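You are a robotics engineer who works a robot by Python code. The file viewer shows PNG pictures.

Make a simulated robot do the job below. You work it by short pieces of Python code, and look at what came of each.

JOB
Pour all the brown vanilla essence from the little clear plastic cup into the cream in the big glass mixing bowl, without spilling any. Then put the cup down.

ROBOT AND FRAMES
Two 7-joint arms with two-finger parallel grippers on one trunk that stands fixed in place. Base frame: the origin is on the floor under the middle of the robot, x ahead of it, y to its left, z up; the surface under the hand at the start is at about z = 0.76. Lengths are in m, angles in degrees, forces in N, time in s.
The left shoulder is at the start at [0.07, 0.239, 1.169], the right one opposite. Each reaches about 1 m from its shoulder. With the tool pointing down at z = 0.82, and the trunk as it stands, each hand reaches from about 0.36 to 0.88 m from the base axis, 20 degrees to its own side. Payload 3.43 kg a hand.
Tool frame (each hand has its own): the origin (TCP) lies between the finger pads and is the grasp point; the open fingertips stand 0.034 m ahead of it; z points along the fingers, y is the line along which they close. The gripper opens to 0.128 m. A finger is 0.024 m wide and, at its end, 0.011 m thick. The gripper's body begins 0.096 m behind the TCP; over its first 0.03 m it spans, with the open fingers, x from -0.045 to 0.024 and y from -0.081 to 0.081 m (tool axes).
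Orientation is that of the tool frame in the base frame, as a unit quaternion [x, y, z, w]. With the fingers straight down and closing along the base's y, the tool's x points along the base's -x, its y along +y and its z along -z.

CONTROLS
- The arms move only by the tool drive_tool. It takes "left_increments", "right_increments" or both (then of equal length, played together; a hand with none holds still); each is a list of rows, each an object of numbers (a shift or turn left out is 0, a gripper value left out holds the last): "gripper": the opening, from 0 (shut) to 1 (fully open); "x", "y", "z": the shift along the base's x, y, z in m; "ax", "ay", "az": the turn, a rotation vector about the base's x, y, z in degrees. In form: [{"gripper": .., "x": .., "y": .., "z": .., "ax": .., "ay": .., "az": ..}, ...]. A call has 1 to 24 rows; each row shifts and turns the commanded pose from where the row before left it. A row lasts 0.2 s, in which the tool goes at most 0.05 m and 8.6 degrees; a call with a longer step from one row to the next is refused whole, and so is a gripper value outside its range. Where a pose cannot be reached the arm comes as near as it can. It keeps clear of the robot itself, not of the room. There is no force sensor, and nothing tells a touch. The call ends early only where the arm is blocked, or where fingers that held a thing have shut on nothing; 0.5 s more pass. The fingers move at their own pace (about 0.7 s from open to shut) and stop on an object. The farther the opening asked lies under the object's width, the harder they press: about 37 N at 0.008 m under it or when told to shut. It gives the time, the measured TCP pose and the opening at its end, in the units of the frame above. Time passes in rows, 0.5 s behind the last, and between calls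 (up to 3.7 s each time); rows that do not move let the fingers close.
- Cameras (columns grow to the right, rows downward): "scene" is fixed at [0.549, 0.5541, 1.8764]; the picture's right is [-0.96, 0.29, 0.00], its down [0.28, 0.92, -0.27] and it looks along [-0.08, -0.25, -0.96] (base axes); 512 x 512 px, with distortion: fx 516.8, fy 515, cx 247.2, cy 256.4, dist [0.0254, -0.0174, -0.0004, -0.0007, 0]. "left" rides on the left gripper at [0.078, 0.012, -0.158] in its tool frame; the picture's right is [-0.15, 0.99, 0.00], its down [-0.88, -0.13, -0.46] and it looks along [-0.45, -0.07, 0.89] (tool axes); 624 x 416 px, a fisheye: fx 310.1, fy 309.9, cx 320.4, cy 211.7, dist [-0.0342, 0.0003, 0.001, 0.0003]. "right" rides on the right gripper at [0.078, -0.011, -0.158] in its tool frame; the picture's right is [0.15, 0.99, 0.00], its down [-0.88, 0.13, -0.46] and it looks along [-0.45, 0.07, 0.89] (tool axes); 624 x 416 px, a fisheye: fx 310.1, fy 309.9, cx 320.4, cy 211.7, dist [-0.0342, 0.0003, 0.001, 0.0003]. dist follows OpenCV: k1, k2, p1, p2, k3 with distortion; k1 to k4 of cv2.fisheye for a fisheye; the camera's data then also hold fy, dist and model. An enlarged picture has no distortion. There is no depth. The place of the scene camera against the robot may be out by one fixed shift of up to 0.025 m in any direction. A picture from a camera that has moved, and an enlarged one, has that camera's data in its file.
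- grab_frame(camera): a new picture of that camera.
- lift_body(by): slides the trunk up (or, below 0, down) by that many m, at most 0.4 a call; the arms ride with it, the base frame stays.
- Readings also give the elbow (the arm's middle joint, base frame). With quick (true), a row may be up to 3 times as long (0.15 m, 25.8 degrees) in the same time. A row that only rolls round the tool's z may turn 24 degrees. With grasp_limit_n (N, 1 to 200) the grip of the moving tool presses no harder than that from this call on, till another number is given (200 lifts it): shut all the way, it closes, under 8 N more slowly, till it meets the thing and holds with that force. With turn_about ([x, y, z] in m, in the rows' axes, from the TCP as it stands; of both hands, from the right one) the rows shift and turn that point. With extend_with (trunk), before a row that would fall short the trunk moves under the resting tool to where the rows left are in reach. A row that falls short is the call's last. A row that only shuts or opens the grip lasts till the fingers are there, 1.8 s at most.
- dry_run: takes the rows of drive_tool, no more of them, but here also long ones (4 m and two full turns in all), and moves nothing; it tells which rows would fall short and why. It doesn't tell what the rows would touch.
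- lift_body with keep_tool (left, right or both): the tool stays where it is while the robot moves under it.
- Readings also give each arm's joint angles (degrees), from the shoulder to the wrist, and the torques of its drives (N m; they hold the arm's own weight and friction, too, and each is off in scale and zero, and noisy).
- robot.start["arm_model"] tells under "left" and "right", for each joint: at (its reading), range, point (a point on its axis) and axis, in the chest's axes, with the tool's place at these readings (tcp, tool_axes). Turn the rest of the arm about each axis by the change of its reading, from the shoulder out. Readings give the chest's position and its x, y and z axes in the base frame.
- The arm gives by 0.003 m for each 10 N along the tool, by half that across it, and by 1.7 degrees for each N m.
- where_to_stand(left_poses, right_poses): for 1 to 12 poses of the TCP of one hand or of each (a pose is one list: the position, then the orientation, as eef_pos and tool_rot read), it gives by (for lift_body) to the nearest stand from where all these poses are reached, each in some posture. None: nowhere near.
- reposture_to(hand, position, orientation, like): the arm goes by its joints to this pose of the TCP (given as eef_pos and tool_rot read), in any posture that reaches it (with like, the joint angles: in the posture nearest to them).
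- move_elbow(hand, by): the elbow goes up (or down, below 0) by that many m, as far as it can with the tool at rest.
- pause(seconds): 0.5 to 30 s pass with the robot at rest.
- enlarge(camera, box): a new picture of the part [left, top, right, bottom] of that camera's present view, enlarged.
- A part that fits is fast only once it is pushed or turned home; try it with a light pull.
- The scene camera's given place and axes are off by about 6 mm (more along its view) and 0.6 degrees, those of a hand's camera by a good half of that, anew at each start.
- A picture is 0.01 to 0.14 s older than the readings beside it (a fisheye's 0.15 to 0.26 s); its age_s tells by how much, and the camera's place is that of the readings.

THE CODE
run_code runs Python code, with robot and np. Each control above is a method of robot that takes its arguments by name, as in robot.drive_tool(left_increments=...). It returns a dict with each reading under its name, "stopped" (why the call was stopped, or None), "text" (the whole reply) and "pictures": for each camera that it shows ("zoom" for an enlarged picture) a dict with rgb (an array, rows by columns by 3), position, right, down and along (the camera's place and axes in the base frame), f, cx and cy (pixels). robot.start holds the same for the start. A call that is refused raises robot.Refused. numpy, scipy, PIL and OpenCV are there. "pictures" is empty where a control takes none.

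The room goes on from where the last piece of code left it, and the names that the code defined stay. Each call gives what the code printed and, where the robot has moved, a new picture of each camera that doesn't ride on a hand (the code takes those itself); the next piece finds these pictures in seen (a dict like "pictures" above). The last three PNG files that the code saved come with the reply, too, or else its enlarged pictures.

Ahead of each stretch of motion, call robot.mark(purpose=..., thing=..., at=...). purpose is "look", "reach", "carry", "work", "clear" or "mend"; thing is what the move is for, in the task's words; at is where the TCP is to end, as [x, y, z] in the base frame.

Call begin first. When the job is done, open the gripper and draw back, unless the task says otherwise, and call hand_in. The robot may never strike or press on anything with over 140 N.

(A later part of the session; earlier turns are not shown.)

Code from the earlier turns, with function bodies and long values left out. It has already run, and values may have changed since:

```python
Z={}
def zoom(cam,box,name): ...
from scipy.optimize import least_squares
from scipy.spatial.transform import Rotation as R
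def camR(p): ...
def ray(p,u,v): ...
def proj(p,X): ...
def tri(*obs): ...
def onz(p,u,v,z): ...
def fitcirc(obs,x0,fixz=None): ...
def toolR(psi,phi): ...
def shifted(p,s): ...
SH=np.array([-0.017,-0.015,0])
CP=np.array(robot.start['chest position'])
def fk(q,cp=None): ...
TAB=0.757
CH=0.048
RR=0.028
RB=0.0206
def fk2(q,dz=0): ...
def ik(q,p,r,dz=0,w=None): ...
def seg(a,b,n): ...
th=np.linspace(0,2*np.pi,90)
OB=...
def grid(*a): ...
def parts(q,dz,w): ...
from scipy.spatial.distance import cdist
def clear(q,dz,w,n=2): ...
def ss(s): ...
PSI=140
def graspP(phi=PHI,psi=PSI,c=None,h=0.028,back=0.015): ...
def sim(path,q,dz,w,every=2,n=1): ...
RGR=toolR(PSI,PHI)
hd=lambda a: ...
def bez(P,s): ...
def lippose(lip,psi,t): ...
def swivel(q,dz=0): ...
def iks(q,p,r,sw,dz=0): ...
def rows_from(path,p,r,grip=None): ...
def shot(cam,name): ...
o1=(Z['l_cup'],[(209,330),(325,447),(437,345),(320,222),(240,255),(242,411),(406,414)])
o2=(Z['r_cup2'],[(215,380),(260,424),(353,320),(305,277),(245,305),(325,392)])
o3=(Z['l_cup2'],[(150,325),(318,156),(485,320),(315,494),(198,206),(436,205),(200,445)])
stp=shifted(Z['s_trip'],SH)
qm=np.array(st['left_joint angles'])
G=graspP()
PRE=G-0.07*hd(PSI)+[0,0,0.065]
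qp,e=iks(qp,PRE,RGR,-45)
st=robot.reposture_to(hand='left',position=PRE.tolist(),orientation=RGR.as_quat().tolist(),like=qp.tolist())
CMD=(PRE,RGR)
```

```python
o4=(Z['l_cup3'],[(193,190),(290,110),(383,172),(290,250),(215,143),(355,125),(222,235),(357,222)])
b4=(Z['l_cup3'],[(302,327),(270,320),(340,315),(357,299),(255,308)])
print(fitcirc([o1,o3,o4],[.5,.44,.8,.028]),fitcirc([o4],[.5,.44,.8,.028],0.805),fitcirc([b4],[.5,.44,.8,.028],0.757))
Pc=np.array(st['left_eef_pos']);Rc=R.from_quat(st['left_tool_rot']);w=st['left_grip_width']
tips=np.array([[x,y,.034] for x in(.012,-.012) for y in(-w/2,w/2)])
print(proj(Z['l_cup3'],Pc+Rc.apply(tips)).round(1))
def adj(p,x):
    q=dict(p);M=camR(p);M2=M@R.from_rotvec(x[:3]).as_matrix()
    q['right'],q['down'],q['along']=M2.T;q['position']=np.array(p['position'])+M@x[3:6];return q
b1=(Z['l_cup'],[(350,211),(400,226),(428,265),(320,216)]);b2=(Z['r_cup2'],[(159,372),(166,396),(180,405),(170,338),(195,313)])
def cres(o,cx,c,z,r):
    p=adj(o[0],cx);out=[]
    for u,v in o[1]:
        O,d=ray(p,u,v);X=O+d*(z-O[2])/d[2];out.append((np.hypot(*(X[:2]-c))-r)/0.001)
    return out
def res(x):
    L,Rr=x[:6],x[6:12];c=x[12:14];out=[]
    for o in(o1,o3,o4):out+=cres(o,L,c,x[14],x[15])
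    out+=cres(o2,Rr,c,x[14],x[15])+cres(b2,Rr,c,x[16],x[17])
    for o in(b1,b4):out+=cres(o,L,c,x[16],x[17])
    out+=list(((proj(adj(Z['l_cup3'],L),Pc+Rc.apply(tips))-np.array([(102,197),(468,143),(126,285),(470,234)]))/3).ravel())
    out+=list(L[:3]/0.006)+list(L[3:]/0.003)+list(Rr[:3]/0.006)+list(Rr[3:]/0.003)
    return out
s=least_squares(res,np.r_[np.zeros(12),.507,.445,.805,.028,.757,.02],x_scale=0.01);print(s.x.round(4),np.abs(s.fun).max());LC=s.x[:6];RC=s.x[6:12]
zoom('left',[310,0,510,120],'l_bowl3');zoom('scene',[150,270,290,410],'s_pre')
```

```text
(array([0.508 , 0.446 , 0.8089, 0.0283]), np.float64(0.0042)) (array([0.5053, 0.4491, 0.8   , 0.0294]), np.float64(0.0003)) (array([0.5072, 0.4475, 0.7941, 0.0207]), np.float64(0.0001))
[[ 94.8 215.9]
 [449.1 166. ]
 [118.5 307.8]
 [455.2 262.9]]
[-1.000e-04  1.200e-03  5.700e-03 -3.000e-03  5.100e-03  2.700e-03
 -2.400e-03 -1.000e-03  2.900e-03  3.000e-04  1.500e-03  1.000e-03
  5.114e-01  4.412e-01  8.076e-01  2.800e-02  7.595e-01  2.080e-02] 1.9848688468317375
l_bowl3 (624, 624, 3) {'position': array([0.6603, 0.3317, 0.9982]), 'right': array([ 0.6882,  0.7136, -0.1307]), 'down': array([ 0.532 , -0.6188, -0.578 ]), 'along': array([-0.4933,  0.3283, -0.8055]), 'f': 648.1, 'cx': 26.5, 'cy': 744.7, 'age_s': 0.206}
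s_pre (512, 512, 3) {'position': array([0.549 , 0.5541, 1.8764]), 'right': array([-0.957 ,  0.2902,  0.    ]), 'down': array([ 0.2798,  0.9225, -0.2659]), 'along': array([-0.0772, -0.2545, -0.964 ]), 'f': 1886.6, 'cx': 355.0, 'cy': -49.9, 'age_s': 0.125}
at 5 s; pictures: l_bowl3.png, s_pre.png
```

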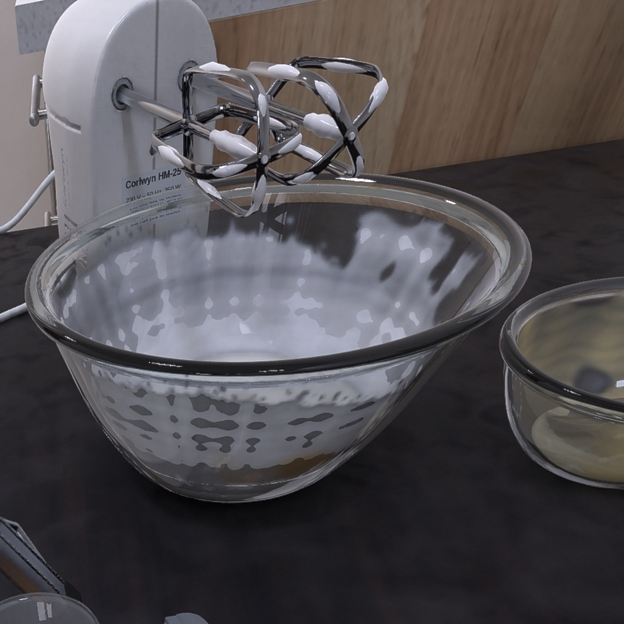

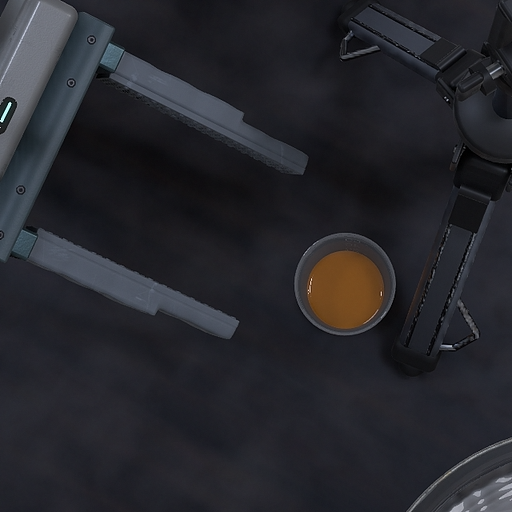

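```python
TW=Pc+Rc.apply(tips);print(TW)
sh=[TW[0]-onz(Z['s_pre'],303,174,TW[0][2]),TW[1]-onz(Z['s_pre'],239,321,TW[1][2])];print(sh)
SH=np.mean(sh,axis=0)
print('cup',onz(shifted(Z['s_pre'],SH),345,284.5,0.807))
A=lambda n:adj(Z[n],LC)
sb2=shifted(Z['s_bowl2'],SH)
print('tip1',tri((A('l_bowl3'),264,160),(A('l_bowl2'),256,407),(sb2,180,293)))
print('tip2',tri((A('l_bowl3'),351,136),(A('l_bowl2'),345,438),(sb2,171,362)))
print('root1',tri((A('l_bowl3'),122,94),(A('l_bowl'),322,146),(sb2,436,338)))
print('top1',tri((A('l_bowl3'),213,66),(sb2,262,306)))
print('rim',fitcirc([(A('l_bowl3'),[(25,295),(60,342),(200,364),(350,356),(480,322),(532,255),(480,197),(380,175),(80,228)]),(sb2,[(20,320),(200,131),(380,300),(70,190),(325,185),(70,460)]),(A('l_bowl2'),[(38,350),(270,600),(545,300),(310,60),(110,160),(105,525),(450,520),(480,135)])],[.45,.65,.87,.11]))
for z in [.92,.93,.94,.95]:print(z,onz(A('l_bowl3'),150,0,z),onz(sb2,452,378,z))
print('leg edge',[onz(shifted(Z['s_pre'],SH),u,v,z) for u,v,z in[(398,350,.77),(420,280,.82),(443,220,.865)]])
```

```text
[[0.51750504 0.38285724 0.85266708]
 [0.57033298 0.44531073 0.85276688]
 [0.52585871 0.37582522 0.83129497]
 [0.57868665 0.43827872 0.83139477]]
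[array([-1.33949561e-02, -1.39427619e-02, -3.29196460e-05]), array([-1.55670200e-02, -1.71892657e-02, -3.31186559e-05])]
cup [0.5107 0.4407 0.807 ]
tip1 (array([0.4642, 0.6395, 0.9031]), [0.0012, 0.0023, 0.0028])
tip2 (array([0.4824, 0.6762, 0.9031]), [0.0008, 0.0024, 0.0029])
root1 (array([0.3236, 0.7104, 0.9043]), [0.0022, 0.0037, 0.0047])
top1 (array([0.4194, 0.6609, 0.9259]), [0.0016, 0.0016])
rim (array([0.4532, 0.6618, 0.8614, 0.1153]), np.float64(0.0047))
0.92 [0.2362 0.8437 0.92  ] [0.3213 0.7325 0.92  ]
0.93 [0.2938 0.7735 0.93  ] [0.3235 0.7305 0.93  ]
0.94 [0.3514 0.7032 0.94  ] [0.3257 0.7285 0.94  ]
0.95 [0.409 0.633 0.95 ] [0.328  0.7264 0.95  ]
leg edge [array([0.4915, 0.4818, 0.77  ]), array([0.4705, 0.4516, 0.82  ]), array([0.4519, 0.4285, 0.865 ])]
at 5 s; pictures: none, as the robot has not moved
```

```python
TAB=0.7595;CUP=np.array([0.511,0.441,TAB]);G=graspP()
N=6
path=[(bez([PRE,G-0.03*hd(PSI)+[0,0,0.018],G],ss(k/N)),RGR) for k in range(1,N+1)]
rows=rows_from(path,*CMD)
robot.mark(purpose='reach',thing='little clear plastic cup',at=[float(x) for x in G])
st=robot.drive_tool(left_increments=rows);print(G,st['text']);CMD=path[-1]
if st['stopped'] is None and np.linalg.norm(np.array(st['left_eef_pos'])-G)<0.004:
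    st=robot.drive_tool(left_increments=[{'gripper':0}],grasp_limit_n=7);print(st['text'])
shot('left','l3');zoom('left',[230,90,430,290],'l_cup4');zoom('scene',[190,290,300,400],'s_g')
```

```text
[0.52123826 0.43240908 0.79430986] clock: 7.1
left_eef_pos: [0.5207, 0.4307, 0.7941]
left_tool_rot: [0.292, 0.801, 0.179, -0.491]
left_grip_width: 0.0818
left_joint angles: [86.9, -18.5, 132.4, 70.7, 8.2, 73.5, 129.1]
left_joint torques: [26.59, 0.78, -5.99, -1.33, -0.81, 0.7, -0.09]
left_elbow: [0.482, 0.1237, 1.1264]
right_eef_pos: [0.6646, 0.0269, 1.2431]
right_tool_rot: [0.0, 1.0, -0.001, -0.001]
right_grip_width: 0.1282
right_joint angles: [114.6, 0.7, -81.5, 51.8, -75.2, 111.5, -124.3]
right_joint torques: [30.19, 4.35, 8.74, -2.81, 0.54, -0.3, 0.27]
right_elbow: [0.4604, -0.2119, 1.3514]
left joints allow a turn about the tool's z of: [310.0, -50.0]
trunk travel left (down, up): [-0.649, 0.291]
chest position: [0.006, 0.0001, 1.1687]
chest axes: [[1.0, 0.0, -0.0049], [0.0, 1.0, -0.0004], [0.0049, 0.0004, 1.0]]
clock: 9.5
left_eef_pos: [0.521, 0.4328, 0.7951]
left_tool_rot: [0.292, 0.8, 0.177, -0.493]
left_grip_width: 0.0517
left_joint angles: [86.7, -18.4, 132.3, 70.4, 8.2, 73.8, 128.8]
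left_joint torques: [26.21, 0.23, -5.53, -0.89, -0.71, 0.89, 0.04]
left_elbow: [0.4783, 0.1275, 1.1239]
right_eef_pos: [0.6646, 0.0269, 1.243]
right_tool_rot: [0.0, 1.0, -0.001, -0.001]
right_grip_width: 0.1282
right_joint angles: [114.6, 0.7, -81.5, 51.7, -75.2, 111.5, -124.4]
right_joint torques: [30.78, 4.0, 8.46, -2.71, 0.47, -0.3, 0.24]
right_elbow: [0.4604, -0.2119, 1.3514]
left joints allow a turn about the tool's z of: [310.0, -50.0]
trunk travel left (down, up): [-0.649, 0.291]
chest position: [0.006, 0.0001, 1.1687]
chest axes: [[1.0, 0.0, -0.005], [0.0, 1.0, -0.0004], [0.005, 0.0004, 1.0]]
l_cup4 (624, 624, 3) {'position': array([0.6117, 0.3734, 0.9366]), 'right': array([ 0.6881,  0.7131, -0.1341]), 'down': array([ 0.5283, -0.619 , -0.5812]), 'along': array([-0.4974,  0.3291, -0.8027]), 'f': 872.4, 'cx': 279.3, 'cy': 384.9, 'age_s': 0.21}
s_g (512, 512, 3) {'position': array([0.549 , 0.5541, 1.8764]), 'right': array([-0.957 ,  0.2902,  0.    ]), 'down': array([ 0.2798,  0.9225, -0.2659]), 'along': array([-0.0772, -0.2545, -0.964 ]), 'f': 2400.9, 'cx': 265.9, 'cy': -156.6, 'age_s': 0.128}
at 10 s; pictures: scene, l3.png, l_cup4.png, s_g.png
```

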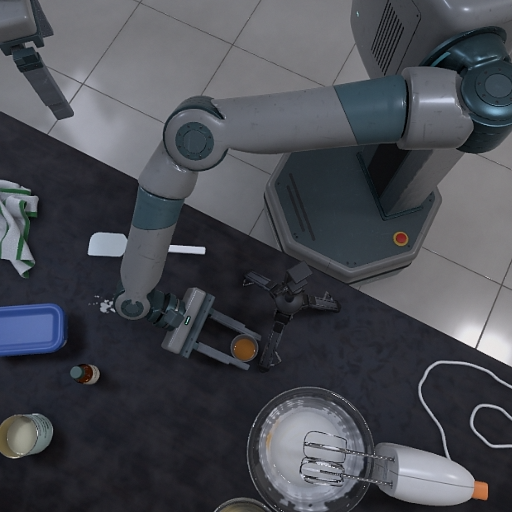

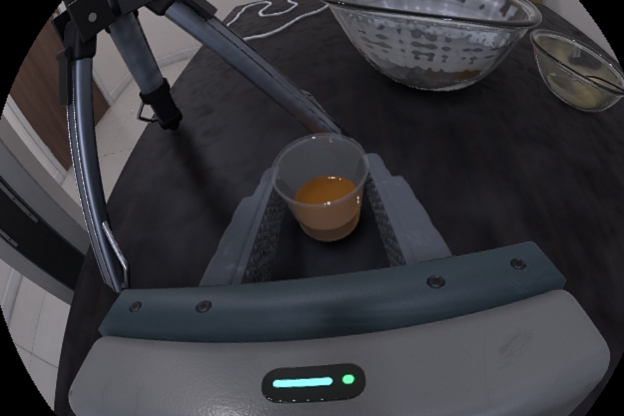

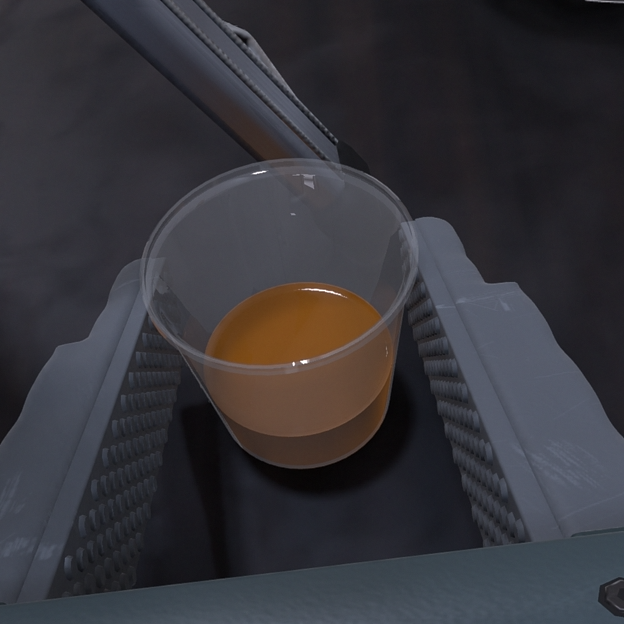

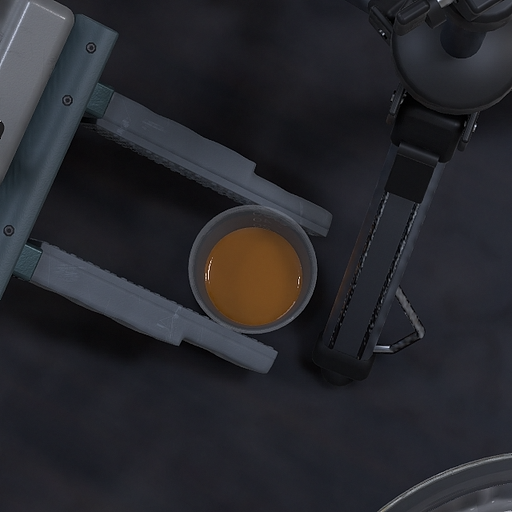

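```python
OB['bowl']=(np.c_[.452+.115*np.cos(th),.661+.115*np.sin(th),0*th+.862],.004)
OB['beat1']=(seg([.40,.672,.903],[.445,.649,.903],10),.024);OB['beat2']=(seg([.42,.707,.903],[.463,.686,.903],10),.024)
OB['mixer']=(seg([.305,.738,.897],[.18,.80,.90],15),.048)
Pg=np.array(st['left_eef_pos']);Rg=R.from_quat(st['left_tool_rot']);qg=np.array(st['left_joint angles'])
cfit=fitcirc([(A('l_cup4'),[(140,280),(290,158),(419,250),(270,376),(180,198),(375,178),(180,352),(380,331)])],[.5,.44,.8,.028],0.8075);print(cfit,onz(shifted(Z['s_g'],SH),253,269,0.807))
LIPT=Rg.inv().apply(CUP+RR*hd(PSI)+[0,0,CH]-Pg);print(LIPT,swivel(qg),swivel(np.array([91.1,-19.8,132.1,63.2,7.1,84.7,128.3])))
L0=G+RGR.apply(LIPT);LOV=np.array([.497,.607,.935]);LP=np.array([.493,.617,.90])
N=20
car=[lippose(bez([L0,L0+[.014,-.011,.07],[.525,.43,.965],[.503,.55,.955],LOV],ss(k/N)),PSI+10*ss((k/N-.45)/.55),22*ss((k/N-.45)/.55)) for k in range(1,N+1)]
def pourpose(t):return lippose(LOV+(LP-LOV)*ss((t-22)/38),150+15*ss((t-22)/38),t)
def simsw(path,q,sw,every=2):
    for i,(p,r) in list(enumerate(path))[every-1::every]:
        q,e=iks(q,p,r,sw);c,pts=clear(q,0,0.052,2)
        cc=np.array([[rr*np.cos(a),rr*np.sin(a),h] for a in th[::3] for rr,h in[(RB,0),(RR,CH),((RR+RB)/2,CH/2)]])+CUP
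        cw=p+r.apply(Rg.inv().apply(cc-Pg));cm=min((round(float(cdist(cw,B).min()-rb),3),b) for b,(B,rb) in OB.items())
        print(i,p.round(3),q.round().astype(int),pts[3].round(2),c,cm,'ERR' if e>1e-3 else '')
    return q
q3=simsw(car,qg,-52);q4=simsw([pourpose(t) for t in range(25,121,5)],q3,-52)
rows=rows_from(car,*CMD);print(robot.dry_run(left_increments=rows)['text'])
```

```text
(array([0.5109, 0.4418, 0.8161, 0.0287]), np.float64(0.0009)) [0.5108 0.4407 0.807 ]
[ 0.02952864 -0.0001605   0.03093843] -52.28480249908906 -51.30009899176192
1 [0.523 0.431 0.802] [ 88 -19 133  71   8  74 129] [0.48 0.12 1.13] [(0.017, 'fing', 'table'), (0.027, 'fing', 'leg'), (0.091, 'wrist', 'table')] (0.015, 'leg') 
3 [0.527 0.428 0.824] [ 90 -19 133  72   7  75 128] [0.48 0.12 1.15] [(0.027, 'fing', 'leg'), (0.038, 'fing', 'table'), (0.088, 'elbow', 'rhand')] (0.023, 'leg') 
5 [0.534 0.426 0.856] [ 93 -20 132  74   6  76 126] [0.48 0.11 1.17] [(0.03, 'fing', 'leg'), (0.067, 'fing', 'column'), (0.081, 'elbow', 'rhand')] (0.035, 'leg') 
7 [0.539 0.432 0.889] [ 96 -20 132  75   5  77 124] [0.48 0.12 1.19] [(0.036, 'fing', 'leg'), (0.057, 'fing', 'hub'), (0.071, 'fore', 'rhand')] (0.044, 'leg') 
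9 [0.542 0.451 0.917] [ 99 -18 132  75   4  77 122] [0.48 0.13 1.21] [(0.047, 'fing', 'leg'), (0.058, 'fing', 'hub'), (0.067, 'fore', 'rhand')] (0.056, 'leg') 
11 [0.542 0.484 0.934] [101 -15 131  76   5  75 119] [0.49 0.15 1.23] [(0.061, 'fing', 'leg'), (0.062, 'fing', 'bowl'), (0.077, 'fore', 'rhand')] (0.06, 'bowl') 
13 [0.539 0.523 0.941] [103 -10 129  76   8  73 116] [0.49 0.19 1.24] [(0.049, 'fing', 'bowl'), (0.082, 'fing', 'leg'), (0.089, 'elbow', 'rhand')] (0.04, 'bowl') 
15 [0.536 0.557 0.941] [104  -6 127  75  12  71 112] [0.49 0.22 1.25] [(0.044, 'fing', 'bowl'), (0.073, 'fing', 'beat1'), (0.102, 'fore', 'column')] (0.032, 'bowl') 
17 [0.534 0.579 0.94 ] [105  -3 126  74  16  69 110] [0.49 0.25 1.26] [(0.041, 'fing', 'bowl'), (0.06, 'fing', 'beat1'), (0.09, 'fore', 'column')] (0.031, 'bowl') 
19 [0.534 0.586 0.939] [105  -2 126  74  18  69 109] [0.49 0.25 1.26] [(0.04, 'fing', 'bowl'), (0.057, 'fing', 'beat1'), (0.087, 'fore', 'column')] (0.031, 'bowl') 
1 [0.533 0.589 0.941] [108  -1 124  78  26  66 103] [0.48 0.26 1.28] [(0.04, 'fing', 'bowl'), (0.057, 'fing', 'beat1'), (0.084, 'fore', 'column')] (0.031, 'bowl') 
3 [0.531 0.596 0.936] [110   2 123  81  36  64  99] [0.48 0.28 1.3 ] [(0.034, 'fing', 'bowl'), (0.052, 'fing', 'beat2'), (0.077, 'fore', 'column')] (0.024, 'bowl') 
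5 [0.528 0.605 0.929] [111   4 121  85  48  62  93] [0.47 0.3  1.31] [(0.028, 'fing', 'bowl'), (0.046, 'fing', 'beat2'), (0.07, 'fore', 'column')] (0.019, 'bowl') 
7 [0.523 0.609 0.929] [113   5 119  91  61  61  83] [0.47 0.31 1.32] [(0.029, 'fing', 'bowl'), (0.044, 'fing', 'beat2'), (0.066, 'fore', 'column')] (0.02, 'bowl') 
9 [0.518 0.611 0.934] [115   7 117  97  73  62  70] [0.46 0.32 1.33] [(0.036, 'fing', 'bowl'), (0.043, 'fing', 'beat2'), (0.064, 'fore', 'column')] (0.027, 'bowl') 
11 [0.512 0.612 0.938] [115   9 116 102  85  66  58] [0.46 0.33 1.33] [(0.04, 'fing', 'bowl'), (0.041, 'fing', 'beat2'), (0.062, 'fore', 'column')] (0.031, 'beat1') 
13 [0.505 0.614 0.941] [115  12 114 106  95  73  48] [0.45 0.36 1.33] [(0.037, 'fing', 'beat2'), (0.041, 'fing', 'beat1'), (0.061, 'fore', 'column')] (0.031, 'beat1') 
15 [0.498 0.616 0.942] [114  16 114 109 102  81  39] [0.44 0.38 1.32] [(0.032, 'fing', 'beat2'), (0.036, 'fing', 'beat1'), (0.06, 'fore', 'column')] (0.029, 'beat1') 
17 [0.491 0.618 0.943] [112  20 115 111 109  91  33] [0.44 0.41 1.31] [(0.026, 'fing', 'beat2'), (0.029, 'fing', 'beat1'), (0.059, 'fore', 'column')] (0.027, 'beat1') 
19 [0.484 0.62  0.942] [110  25 117 111 114 101  27] [0.43 0.44 1.28] [(0.006, 'cam', 'mixer'), (0.02, 'fing', 'beat2'), (0.05, 'upper', 'column')] (0.023, 'beat1') 
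every row is in reach
at 10 s; pictures: scene
```

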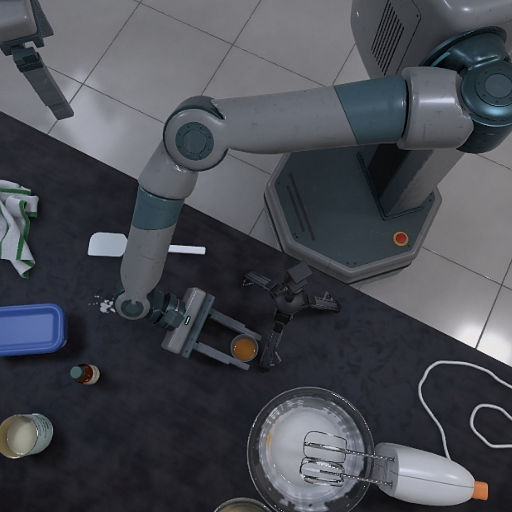

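```python
robot.mark(purpose='carry',thing='little clear plastic cup of vanilla essence',at=[float(x) for x in car[-1][0]])
st=robot.drive_tool(left_increments=rows);print(st['text']);CMD=car[-1]
q=np.array(st['left_joint angles']);print(swivel(q),clear(q,st['chest position'][2]-CP[2],0.052)[0])
shot('left','l4');zoom('left',[230,90,430,290],'l_cup5');zoom('scene',[190,362,340,512],'s_o')
```

```text
clock: 14.1
left_eef_pos: [0.5351, 0.5868, 0.9401]
left_tool_rot: [0.244, 0.904, 0.092, -0.339]
left_grip_width: 0.0516
left_joint angles: [105.4, -1.5, 125.5, 74.1, 18.3, 68.8, 108.2]
left_joint torques: [27.27, -0.54, -6.46, -2.98, -0.75, 0.36, -0.04]
left_elbow: [0.4902, 0.2547, 1.2632]
right_eef_pos: [0.6648, 0.0275, 1.2429]
right_tool_rot: [0.0, 1.0, -0.001, -0.001]
right_grip_width: 0.1282
right_joint angles: [114.6, 0.7, -81.4, 51.8, -75.2, 111.5, -124.3]
right_joint torques: [30.86, 3.54, 8.33, -2.22, 0.51, -0.32, 0.18]
right_elbow: [0.4605, -0.2143, 1.3483]
left joints allow a turn about the tool's z of: [290.0, -80.0]
trunk travel left (down, up): [-0.649, 0.291]
chest position: [0.0057, 0.0018, 1.1684]
chest axes: [[1.0, 0.0, -0.0051], [0.0, 1.0, -0.001], [0.0051, 0.001, 1.0]]
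-52.28171308720042 [(0.041, 'fing', 'bowl'), (0.058, 'fing', 'beat1'), (0.087, 'fore', 'column')]
l_cup5 (624, 624, 3) {'position': array([0.5812, 0.5723, 1.1109]), 'right': array([ 0.592 ,  0.8002, -0.0964]), 'down': array([ 0.768 , -0.5963, -0.2338]), 'along': array([-0.2446,  0.0643, -0.9675]), 'f': 872.4, 'cx': 279.3, 'cy': 384.9, 'age_s': 0.199}
s_o (512, 512, 3) {'position': array([0.549 , 0.5541, 1.8764]), 'right': array([-0.957 ,  0.2902,  0.    ]), 'down': array([ 0.2798,  0.9225, -0.2659]), 'along': array([-0.0772, -0.2545, -0.964 ]), 'f': 1766.0, 'cx': 195.1, 'cy': -361.1, 'age_s': 0.118}
at 14 s; pictures: scene, l4.png, l_cup5.png, s_o.png
```

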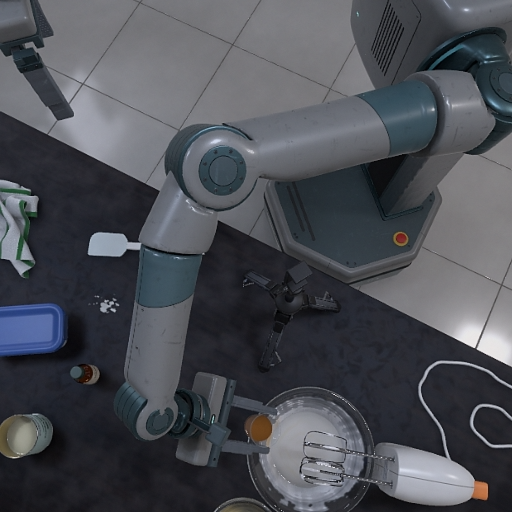

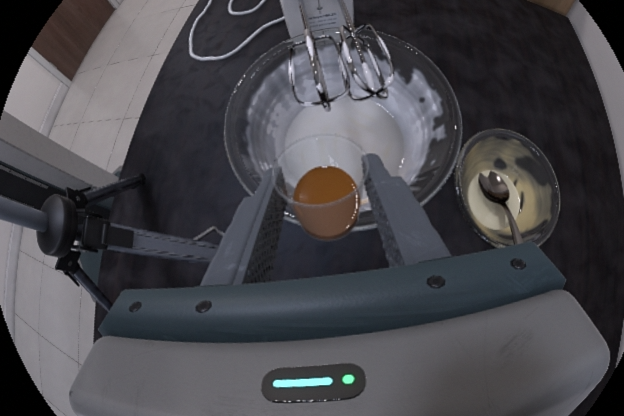

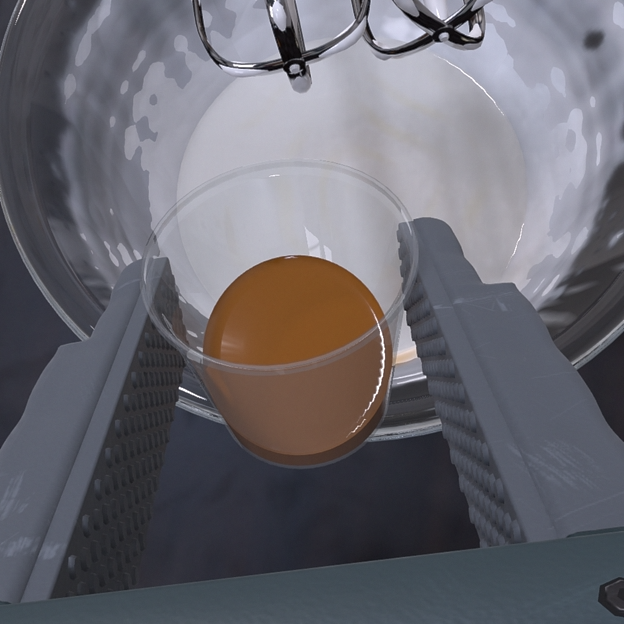

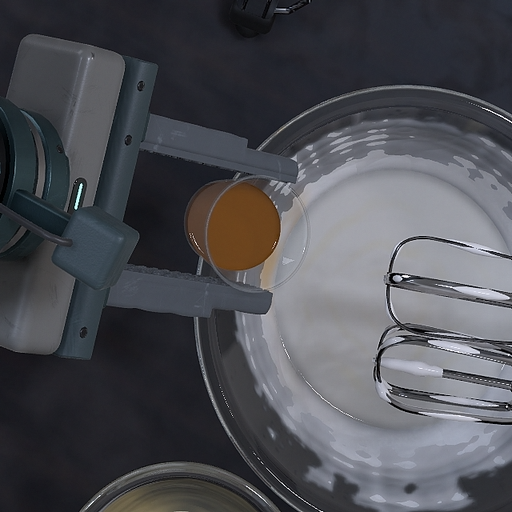

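```python
LP=np.array([.491,.618,.902])
def pourpose(t):
    l=LOV+(LP-LOV)*np.array([ss((t-22)/26)]*2+[ss((t-22)/36)])+[0,0,0.004*ss((t-88)/20)]
    return lippose(l,150+14*ss((t-22)/34)+6*ss((t-60)/48),t)
ts1=[24,28,33,38,43,46]
ts2=list(np.r_[np.linspace(48,88,18),91.5,95.5,99.5,103.5,106.5,108])
_=simsw([pourpose(t) for t in ts1+ts2],q,-52.3,every=3)
p1=[pourpose(t) for t in ts1];p2=[pourpose(t) for t in ts2]
t=robot.dry_run(left_increments=rows_from([pourpose(t) for t in np.linspace(25,108,24)],*CMD))['text'];print(t)
if 'every row' in t:
    robot.mark(purpose='work',thing='pour the vanilla essence into the cream in the big glass mixing bowl',at=[float(x) for x in p2[-1][0]])
    st=robot.drive_tool(left_increments=rows_from(p1,*CMD));CMD=p1[-1]
    q=np.array(st['left_joint angles']);print(st['stopped'],swivel(q))
    if st['stopped'] is None and swivel(q)>-56:
        st=robot.drive_tool(left_increments=rows_from(p2,*CMD));CMD=p2[-1]
    print(st['text']);q=np.array(st['left_joint angles']);print(swivel(q),clear(q,st['chest position'][2]-CP[2],0.052)[0])
shot('left','l5');zoom('left',[220,80,440,300],'l_cup6');zoom('right',[500,20,624,144],'r_p')
```

```text
2 [0.531 0.593 0.94 ] [108   0 124  78  29  66 102] [0.48 0.27 1.29] [(0.038, 'fing', 'bowl'), (0.054, 'fing', 'beat1'), (0.081, 'fore', 'column')] (0.03, 'bowl') 
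5 [0.526 0.606 0.932] [110   4 121  83  44  63  96] [0.48 0.29 1.3 ] [(0.03, 'fing', 'bowl'), (0.043, 'fing', 'beat2'), (0.072, 'fore', 'column')] (0.023, 'bowl') 
8 [0.524 0.608 0.929] [112   5 120  87  52  62  91] [0.47 0.3  1.31] [(0.028, 'fing', 'bowl'), (0.042, 'fing', 'beat2'), (0.068, 'fore', 'column')] (0.021, 'bowl') 
11 [0.521 0.61  0.931] [113   5 119  91  61  61  82] [0.47 0.31 1.32] [(0.031, 'fing', 'bowl'), (0.042, 'fing', 'beat2'), (0.066, 'fore', 'column')] (0.023, 'bowl') 
14 [0.517 0.611 0.935] [114   6 117  95  70  62  73] [0.46 0.31 1.33] [(0.036, 'fing', 'bowl'), (0.042, 'fing', 'beat2'), (0.065, 'fore', 'column')] (0.027, 'bowl') 
17 [0.513 0.612 0.938] [115   7 116  99  78  64  65] [0.46 0.32 1.33] [(0.04, 'fing', 'beat2'), (0.04, 'fing', 'bowl'), (0.064, 'fore', 'column')] (0.03, 'beat1') 
20 [0.509 0.614 0.941] [115   9 115 103  86  67  58] [0.45 0.34 1.33] [(0.038, 'fing', 'beat2'), (0.043, 'fing', 'beat1'), (0.063, 'fore', 'column')] (0.029, 'beat1') 
23 [0.504 0.615 0.943] [115  11 114 106  94  71  52] [0.45 0.35 1.33] [(0.035, 'fing', 'beat2'), (0.04, 'fing', 'beat1'), (0.061, 'fore', 'column')] (0.028, 'beat1') 
26 [0.496 0.617 0.947] [115  14 114 111 104  80  42] [0.45 0.37 1.33] [(0.031, 'fing', 'beat2'), (0.035, 'fing', 'beat1'), (0.059, 'fore', 'column')] (0.026, 'beat1') 
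29 [0.49  0.618 0.949] [113  18 114 114 110  88  36] [0.44 0.4  1.32] [(0.028, 'fing', 'beat2'), (0.032, 'fing', 'beat1'), (0.057, 'fore', 'column')] (0.025, 'beat1') 
every row is in reach
None -42.80474432283075
clock: 21.4
left_eef_pos: [0.4896, 0.6195, 0.9488]
left_tool_rot: [0.082, 0.921, -0.033, 0.38]
left_grip_width: 0.0516
left_joint angles: [170.0, 53.9, 136.5, 113.4, 77.0, 16.3, 30.5]
left_joint torques: [8.1, -22.61, 5.93, -3.36, 0.11, 0.89, -0.11]
left_elbow: [0.1344, 0.5978, 1.3939]
right_eef_pos: [0.665, 0.0273, 1.2427]
right_tool_rot: [0.0, 1.0, -0.001, -0.001]
right_grip_width: 0.1282
right_joint angles: [114.4, 0.8, -81.5, 51.5, -75.3, 111.5, -124.7]
right_joint torques: [29.8, 4.65, 8.79, -1.94, 0.54, -0.36, 0.26]
right_elbow: [0.4605, -0.2143, 1.3483]
left joints allow a turn about the tool's z of: [200.0, -140.0]
trunk travel left (down, up): [-0.649, 0.291]
chest position: [0.0044, 0.0026, 1.168]
chest axes: [[1.0, -0.0001, -0.0037], [0.0001, 1.0, -0.0021], [0.0037, 0.0021, 1.0]]
27.39767167672679 [(0.029, 'fing', 'beat2'), (0.032, 'fing', 'beat1'), (0.13, 'wrist', 'mixer')]
l_cup6 (624, 624, 3) {'position': array([0.33  , 0.66  , 1.0053]), 'right': array([0.2785, 0.955 , 0.1025]), 'down': array([ 0.2742, -0.1814,  0.9444]), 'along': array([ 0.9205, -0.2349, -0.3123]), 'f': 776.4, 'cx': 281.5, 'cy': 379.3, 'age_s': 0.219}
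r_p (624, 624, 3) {'position': array([0.5874, 0.0151, 1.401 ]), 'right': array([-1.470e-01,  9.892e-01, -2.000e-04]), 'down': array([0.8818, 0.1311, 0.4532]), 'along': array([ 0.4482,  0.0665, -0.8914]), 'f': 330.4, 'cx': -84.7, 'cy': 708.4, 'age_s': 0.187}
at 21 s; pictures: scene, l5.png, l_cup6.png, r_p.png
```

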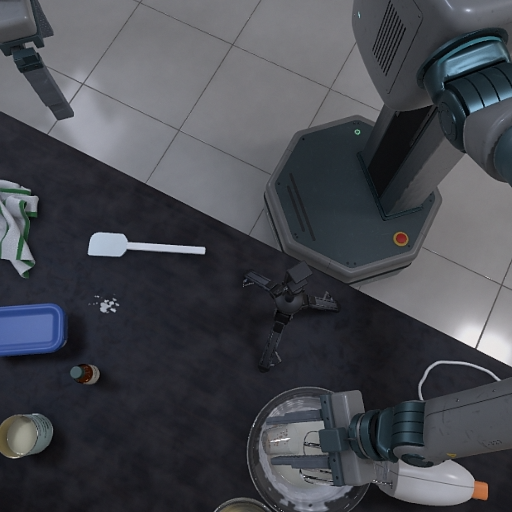

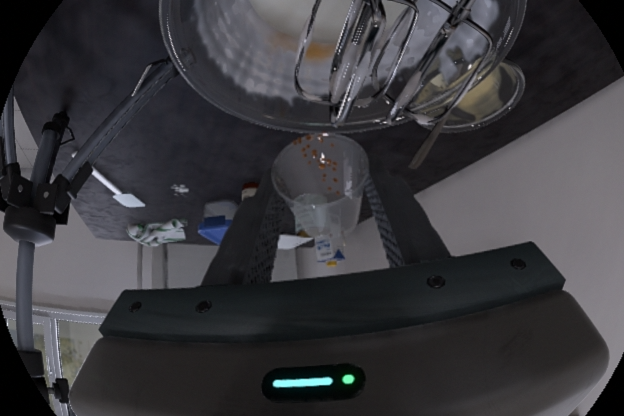

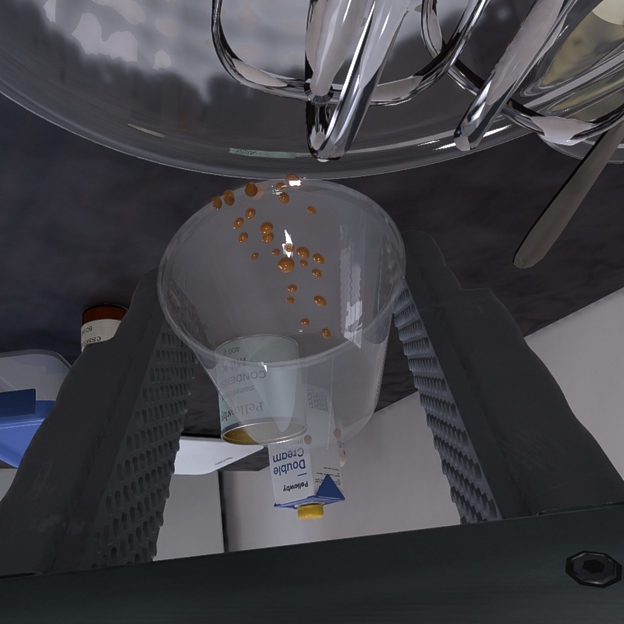

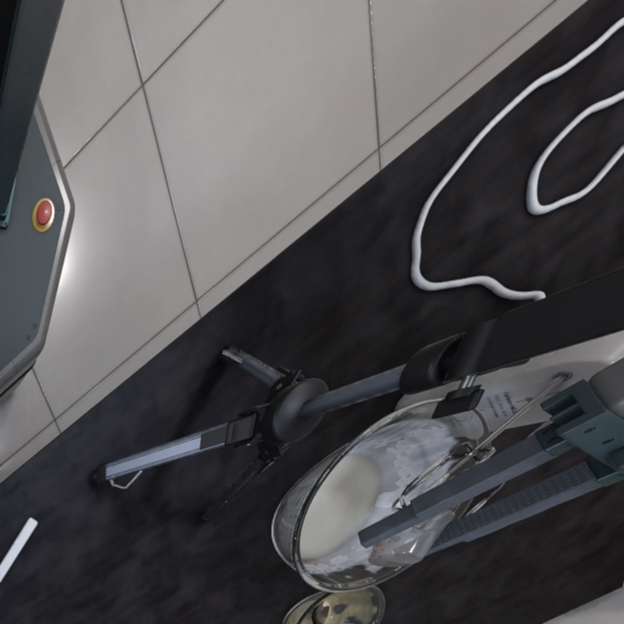

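```python
st=robot.pause(seconds=1.5);print(st['clock'])
zoom('left',[260,115,390,245],'l_cup7');zoom('scene',[230,372,390,512],'s_p');zoom('left',[170,0,400,140],'l_cream')
```

```text
22.9
l_cup7 (624, 624, 3) {'position': array([0.3296, 0.6603, 1.0052]), 'right': array([0.278 , 0.9552, 0.1019]), 'down': array([ 0.2745, -0.1807,  0.9444]), 'along': array([ 0.9205, -0.2346, -0.3124]), 'f': 1409.4, 'cx': 288.8, 'cy': 467.0, 'age_s': 0.193}
s_p (512, 512, 3) {'position': array([0.549 , 0.5541, 1.8764]), 'right': array([-0.957 ,  0.2902,  0.    ]), 'down': array([ 0.2798,  0.9225, -0.2659]), 'along': array([-0.0772, -0.2545, -0.964 ]), 'f': 1657.3, 'cx': 54.9, 'cy': -335.2, 'age_s': 0.112}
l_cream (624, 624, 3) {'position': array([0.3296, 0.6603, 1.0052]), 'right': array([0.278 , 0.9552, 0.1019]), 'down': array([ 0.2745, -0.1807,  0.9444]), 'along': array([ 0.9205, -0.2346, -0.3124]), 'f': 627.4, 'cx': 420.9, 'cy': 682.7, 'age_s': 0.193}
at 23 s; pictures: scene, l_cup7.png, s_p.png, l_cream.png
```

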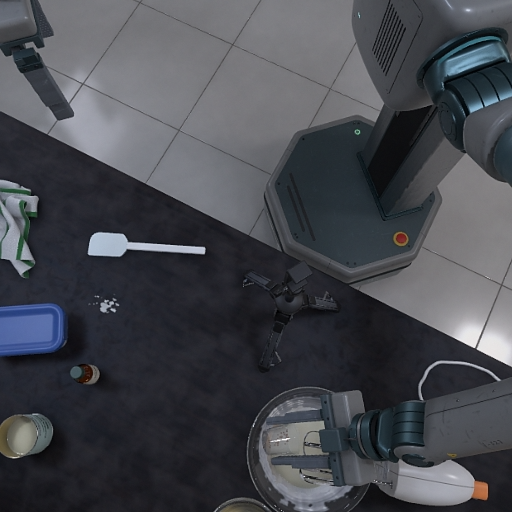

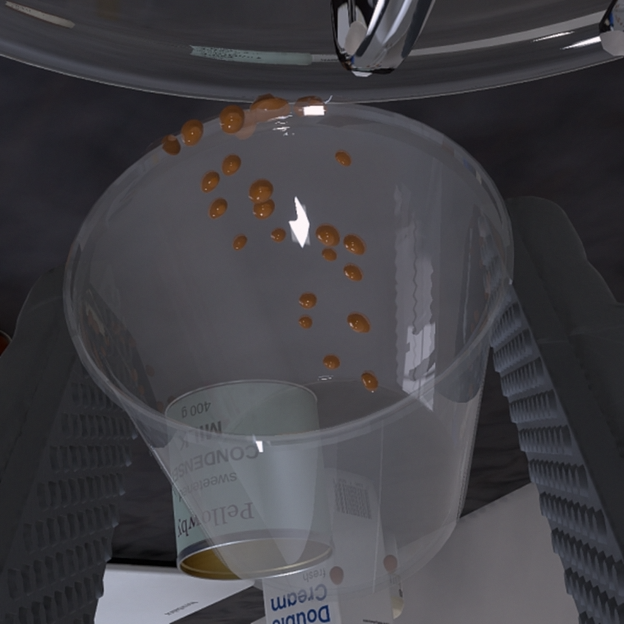

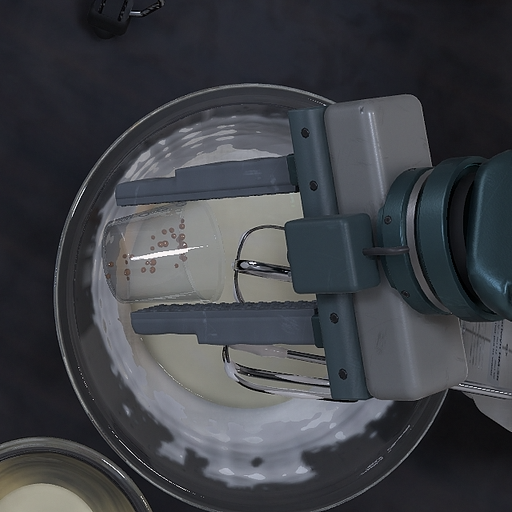

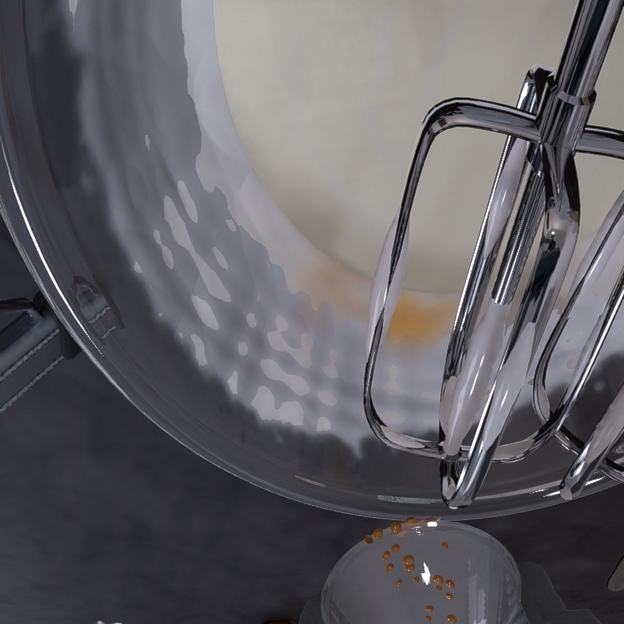

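```python
q=np.array(st['left_joint angles']);N=17
back=[pourpose(108-86*ss(k/N)) for k in range(1,N+1)]
def backpose(s):
    l=LP+[0,0,0.004]+(LOV-LP-[0,0,0.004])*ss(s);return lippose(l,170-20*s,108-86*s)
back=[backpose(ss(k/N)) for k in range(1,N+1)]
qb=sim(back,q,0,0.052,every=3,n=2)
OFF=-0.008*hd(PSI)+[0,0,-0.0003];L1=L0+OFF;M=20
ret=[lippose(bez([L1,L1+[.008,-.006,.07],[.527,.43,.965],[.503,.55,.955],LOV],ss(k/M)),PSI+10*ss((k/M-.45)/.55),22*ss((k/M-.45)/.55)) for k in range(M-1,-1,-1)]
_=sim(ret,qb,0,0.052,every=3,n=2)
rows=rows_from(back,*CMD)
t=robot.dry_run(left_increments=rows)['text'];print(t)
if 'every row' in t:
    robot.mark(purpose='carry',thing='emptied little clear plastic cup',at=[float(x) for x in ret[-1][0]])
    st=robot.drive_tool(left_increments=rows);CMD=back[-1];print(st['text'])
    q=np.array(st['left_joint angles']);print(swivel(q),clear(q,st['chest position'][2]-CP[2],0.052)[0])
    print(robot.dry_run(left_increments=rows_from(ret,*CMD))['text'])
zoom('left',[230,90,430,290],'l_cup8')
```

```text
2 [0.495 0.617 0.949] [159  45 139 111  70  22  44] E [0.2  0.56 1.43]  [(0.033, 'fing', 'beat2'), (0.037, 'fing', 'beat1'), (0.153, 'wrist', 'mixer')]
5 [0.508 0.611 0.951] [140  26 137 104  58  36  68] E [0.33 0.45 1.44]  [(0.044, 'fing', 'beat2'), (0.048, 'fing', 'beat1'), (0.132, 'fore', 'column')]
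8 [0.523 0.601 0.952] [125  10 130  93  45  51  87] E [0.43 0.34 1.39]  [(0.052, 'fing', 'bowl'), (0.054, 'fing', 'beat2'), (0.097, 'fore', 'column')]
11 [0.532 0.591 0.949] [112   1 124  82  33  63  98] E [0.47 0.28 1.31]  [(0.047, 'fing', 'bowl'), (0.058, 'fing', 'beat1'), (0.084, 'fore', 'column')]
14 [0.534 0.587 0.941] [104  -3 121  75  26  69 103] E [0.49 0.25 1.26]  [(0.041, 'fing', 'bowl'), (0.057, 'fing', 'beat1'), (0.085, 'fore', 'column')]
16 [0.534 0.586 0.939] [102  -4 120  74  25  71 104] E [0.49 0.24 1.24]  [(0.04, 'fing', 'bowl'), (0.057, 'fing', 'beat1'), (0.087, 'fore', 'column')]
2 [0.535 0.57  0.941] [101  -7 119  75  23  72 105] E [0.49 0.22 1.23]  [(0.042, 'fing', 'bowl'), (0.065, 'fing', 'beat1'), (0.097, 'fore', 'column')]
5 [0.539 0.523 0.941] [ 98 -14 118  76  19  75 107] E [0.49 0.16 1.21]  [(0.049, 'fing', 'bowl'), (0.082, 'fing', 'leg'), (0.078, 'elbow', 'rhand')]
8 [0.543 0.466 0.927] [ 93 -21 117  75  16  78 111] E [0.48 0.11 1.18]  [(0.053, 'fing', 'leg'), (0.066, 'fing', 'hub'), (0.073, 'fore', 'rhand')]
11 [0.541 0.431 0.889] [ 94 -22 127  74  10  78 121] E [0.48 0.1  1.17]  [(0.038, 'fing', 'leg'), (0.058, 'fing', 'hub'), (0.075, 'fore', 'rhand')]
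14 [0.534 0.424 0.839] [ 89 -21 127  72  12  77 124] E [0.48 0.11 1.14]  [(0.032, 'fing', 'leg'), (0.053, 'fing', 'table'), (0.092, 'elbow', 'rhand')]
17 [0.528 0.427 0.802] [ 85 -20 128  70  12  76 126] E [0.48 0.12 1.12]  [(0.016, 'fing', 'table'), (0.033, 'fing', 'leg'), (0.091, 'wrist', 'table')]
19 [0.527 0.427 0.794] [ 85 -20 128  69  12  76 127] E [0.48 0.12 1.11]  [(0.008, 'fing', 'table'), (0.03, 'fing', 'leg'), (0.083, 'wrist', 'table')]
every row is in reach
clock: 26.6
left_eef_pos: [0.5346, 0.5858, 0.939]
left_tool_rot: [0.242, 0.905, 0.092, -0.338]
left_grip_width: 0.0516
left_joint angles: [101.4, -3.8, 118.1, 73.9, 26.7, 71.2, 102.7]
left_joint torques: [27.0, 0.5, -7.68, -2.6, -0.9, 0.37, 0.0]
left_elbow: [0.4944, 0.2389, 1.239]
right_eef_pos: [0.6657, 0.0266, 1.2435]
right_tool_rot: [0.0, 1.0, -0.001, -0.001]
right_grip_width: 0.1282
right_joint angles: [114.6, 0.7, -81.4, 51.8, -75.2, 111.5, -124.3]
right_joint torques: [30.22, 3.65, 7.99, -3.02, 0.55, -0.38, 0.31]
right_elbow: [0.4577, -0.2117, 1.3498]
left joints allow a turn about the tool's z of: [290.0, -80.0]
trunk travel left (down, up): [-0.649, 0.291]
chest position: [0.0067, 0.0005, 1.1685]
chest axes: [[1.0, 0.0, -0.0051], [0.0, 1.0, -0.001], [0.0051, 0.001, 1.0]]
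-60.840505870495775 [(0.04, 'fing', 'bowl'), (0.057, 'fing', 'beat1'), (0.086, 'fore', 'column')]
every row is in reach
l_cup8 (624, 624, 3) {'position': array([0.581 , 0.5726, 1.1104]), 'right': array([ 0.5896,  0.8019, -0.0963]), 'down': array([ 0.7699, -0.5941, -0.2328]), 'along': array([-0.2439,  0.0631, -0.9677]), 'f': 872.4, 'cx': 279.3, 'cy': 384.9, 'age_s': 0.211}
at 27 s; pictures: scene, l_cup8.png
```

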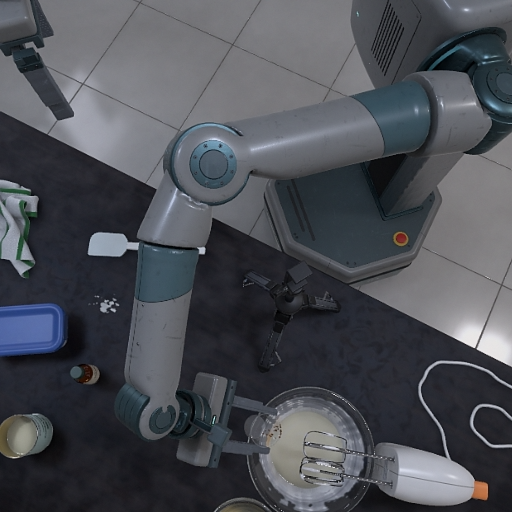

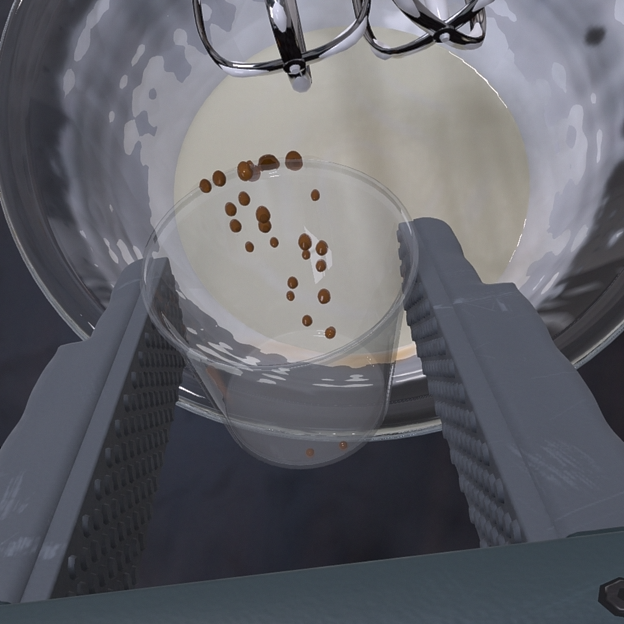

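```python
robot.mark(purpose='carry',thing='emptied little clear plastic cup',at=[float(x) for x in ret[-1][0]])
st=robot.drive_tool(left_increments=rows_from(ret,*CMD));CMD=ret[-1];print(CMD[0],st['text'])
zoom('left',[230,90,430,290],'l_cup9');zoom('scene',[190,290,300,400],'s_d')
```

```text
[0.52736661 0.42726678 0.79400986] clock: 31.0
left_eef_pos: [0.5277, 0.4291, 0.7952]
left_tool_rot: [0.29, 0.801, 0.177, -0.493]
left_grip_width: 0.0517
left_joint angles: [81.4, -21.6, 120.1, 68.4, 19.3, 77.3, 121.8]
left_joint torques: [25.53, 0.4, -5.31, -0.76, -0.4, 0.55, 0.0]
left_elbow: [0.4699, 0.1072, 1.0906]
right_eef_pos: [0.6661, 0.0271, 1.2438]
right_tool_rot: [0.0, 1.0, 0.0, -0.001]
right_grip_width: 0.1282
right_joint angles: [114.6, 0.6, -81.4, 51.6, -75.2, 111.6, -124.4]
right_joint torques: [30.18, 4.32, 7.88, -2.78, 0.46, -0.2, 0.25]
right_elbow: [0.4577, -0.2117, 1.3498]
left joints allow a turn about the tool's z of: [310.0, -40.0]
trunk travel left (down, up): [-0.649, 0.291]
chest position: [0.005, -0.0001, 1.1685]
chest axes: [[1.0, 0.0, -0.0047], [0.0, 1.0, -0.0001], [0.0047, 0.0001, 1.0]]
l_cup9 (624, 624, 3) {'position': array([0.6177, 0.3692, 0.9359]), 'right': array([ 0.6845,  0.7169, -0.1324]), 'down': array([ 0.5329, -0.6159, -0.5803]), 'along': array([-0.4976,  0.3267, -0.8036]), 'f': 872.4, 'cx': 279.3, 'cy': 384.9, 'age_s': 0.217}
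s_d (512, 512, 3) {'position': array([0.549 , 0.5541, 1.8764]), 'right': array([-0.957 ,  0.2902,  0.    ]), 'down': array([ 0.2798,  0.9225, -0.2659]), 'along': array([-0.0772, -0.2545, -0.964 ]), 'f': 2400.9, 'cx': 265.9, 'cy': -156.6, 'age_s': 0.135}
at 31 s; pictures: scene, l_cup9.png, s_d.png
```

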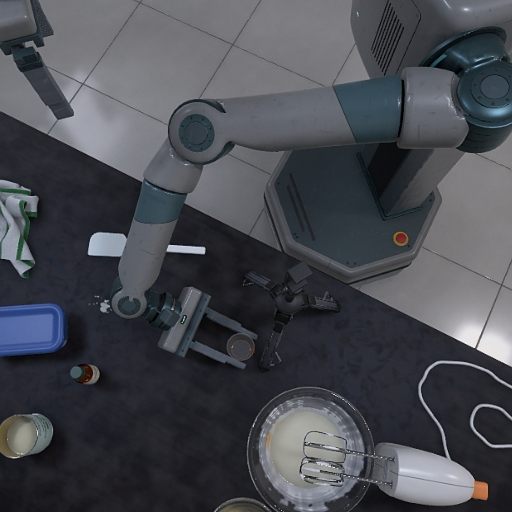

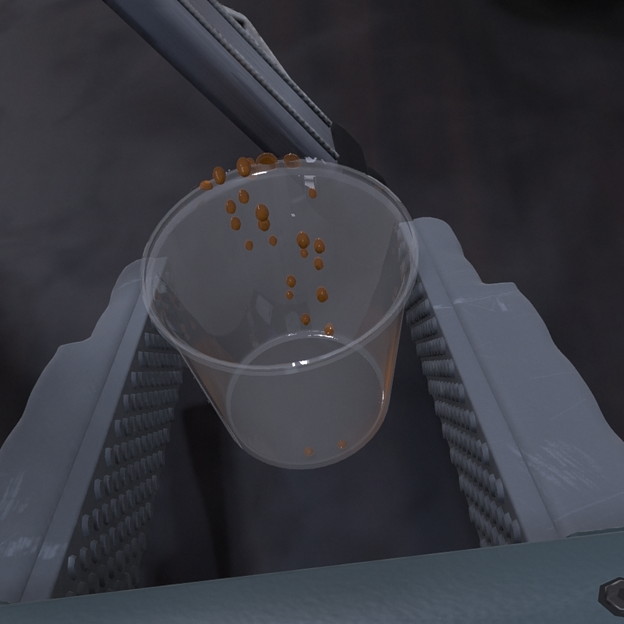

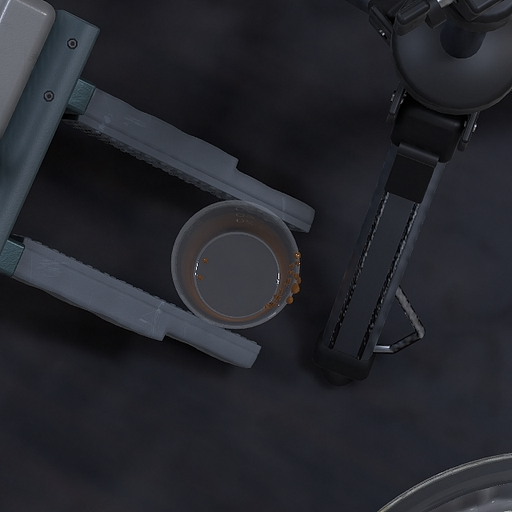

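```python
Pd=CMD[0];END=Pd-0.065*hd(PSI)+[0.01,0.02,0.13];N=8
path=[(bez([Pd,Pd-0.05*hd(PSI)+[0,0,0.05],END],ss(k/N)),RGR) for k in range(1,N+1)]
rows=[{'gripper':0.72}]+rows_from(path,*CMD)
_=sim(path,np.array(st['left_joint angles']),0,0.092,n=2)
t=robot.dry_run(left_increments=rows)['text'];print(t)
if 'every row' in t:
    robot.mark(purpose='clear',thing='little clear plastic cup',at=[float(x) for x in END])
    st=robot.drive_tool(left_increments=rows);CMD=path[-1];print(st['text'])
shot('left','l_end');zoom('scene',[225,250,355,380],'s_trip2');zoom('scene',[200,300,412,512],'s_end')
```

```text
1 [0.539 0.418 0.81 ] [ 84 -22 122  68  17  79 123] E [0.47 0.11 1.11]  [(0.025, 'fing', 'table'), (0.051, 'fing', 'leg'), (0.099, 'wrist', 'table')]
3 [0.561 0.406 0.852] [ 88 -22 124  66  14  83 123] E [0.48 0.11 1.13]  [(0.065, 'fing', 'leg'), (0.066, 'fing', 'table'), (0.094, 'fore', 'rhand')]
5 [0.58  0.403 0.9  ] [ 91 -22 123  64  12  87 121] E [0.48 0.11 1.16]  [(0.074, 'fing', 'hub'), (0.081, 'fing', 'leg'), (0.068, 'fore', 'rhand')]
7 [0.587 0.405 0.924] [ 93 -21 123  63  12  89 119] E [0.48 0.11 1.17]  [(0.076, 'fing', 'hub'), (0.089, 'fing', 'leg'), (0.057, 'fore', 'rhand')]
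every row is in reach
clock: 33.6
left_eef_pos: [0.5857, 0.4062, 0.9229]
left_tool_rot: [0.293, 0.8, 0.179, -0.492]
left_grip_width: 0.0919
left_joint angles: [91.4, -22.1, 118.5, 63.4, 14.8, 89.1, 116.9]
left_joint torques: [28.64, 1.99, -6.61, -2.09, -1.06, 0.5, -0.02]
left_elbow: [0.4813, 0.104, 1.1638]
right_eef_pos: [0.6665, 0.0272, 1.2436]
right_tool_rot: [0.0, 1.0, -0.001, -0.001]
right_grip_width: 0.1282
right_joint angles: [114.5, 0.8, -81.5, 51.9, -75.2, 111.4, -124.2]
right_joint torques: [30.48, 3.48, 8.26, -2.0, 0.63, -0.34, 0.26]
right_elbow: [0.458, -0.2131, 1.351]
left joints allow a turn about the tool's z of: [300.0, -60.0]
trunk travel left (down, up): [-0.649, 0.291]
chest position: [0.0069, -0.0001, 1.1694]
chest axes: [[1.0, 0.0, -0.0051], [0.0, 1.0, -0.0003], [0.0051, 0.0003, 1.0]]
s_trip2 (512, 512, 3) {'position': array([0.549 , 0.5541, 1.8764]), 'right': array([-0.957 ,  0.2902,  0.    ]), 'down': array([ 0.2798,  0.9225, -0.2659]), 'along': array([-0.0772, -0.2545, -0.964 ]), 'f': 2029.9, 'cx': 87.9, 'cy': 25.2, 'age_s': 0.115}
s_end (512, 512, 3) {'position': array([0.549 , 0.5541, 1.8764]), 'right': array([-0.957 ,  0.2902,  0.    ]), 'down': array([ 0.2798,  0.9225, -0.2659]), 'along': array([-0.0772, -0.2545, -0.964 ]), 'f': 1250.1, 'cx': 113.9, 'cy': -105.7, 'age_s': 0.115}
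at 34 s; pictures: scene, l_end.png, s_trip2.png, s_end.png
```

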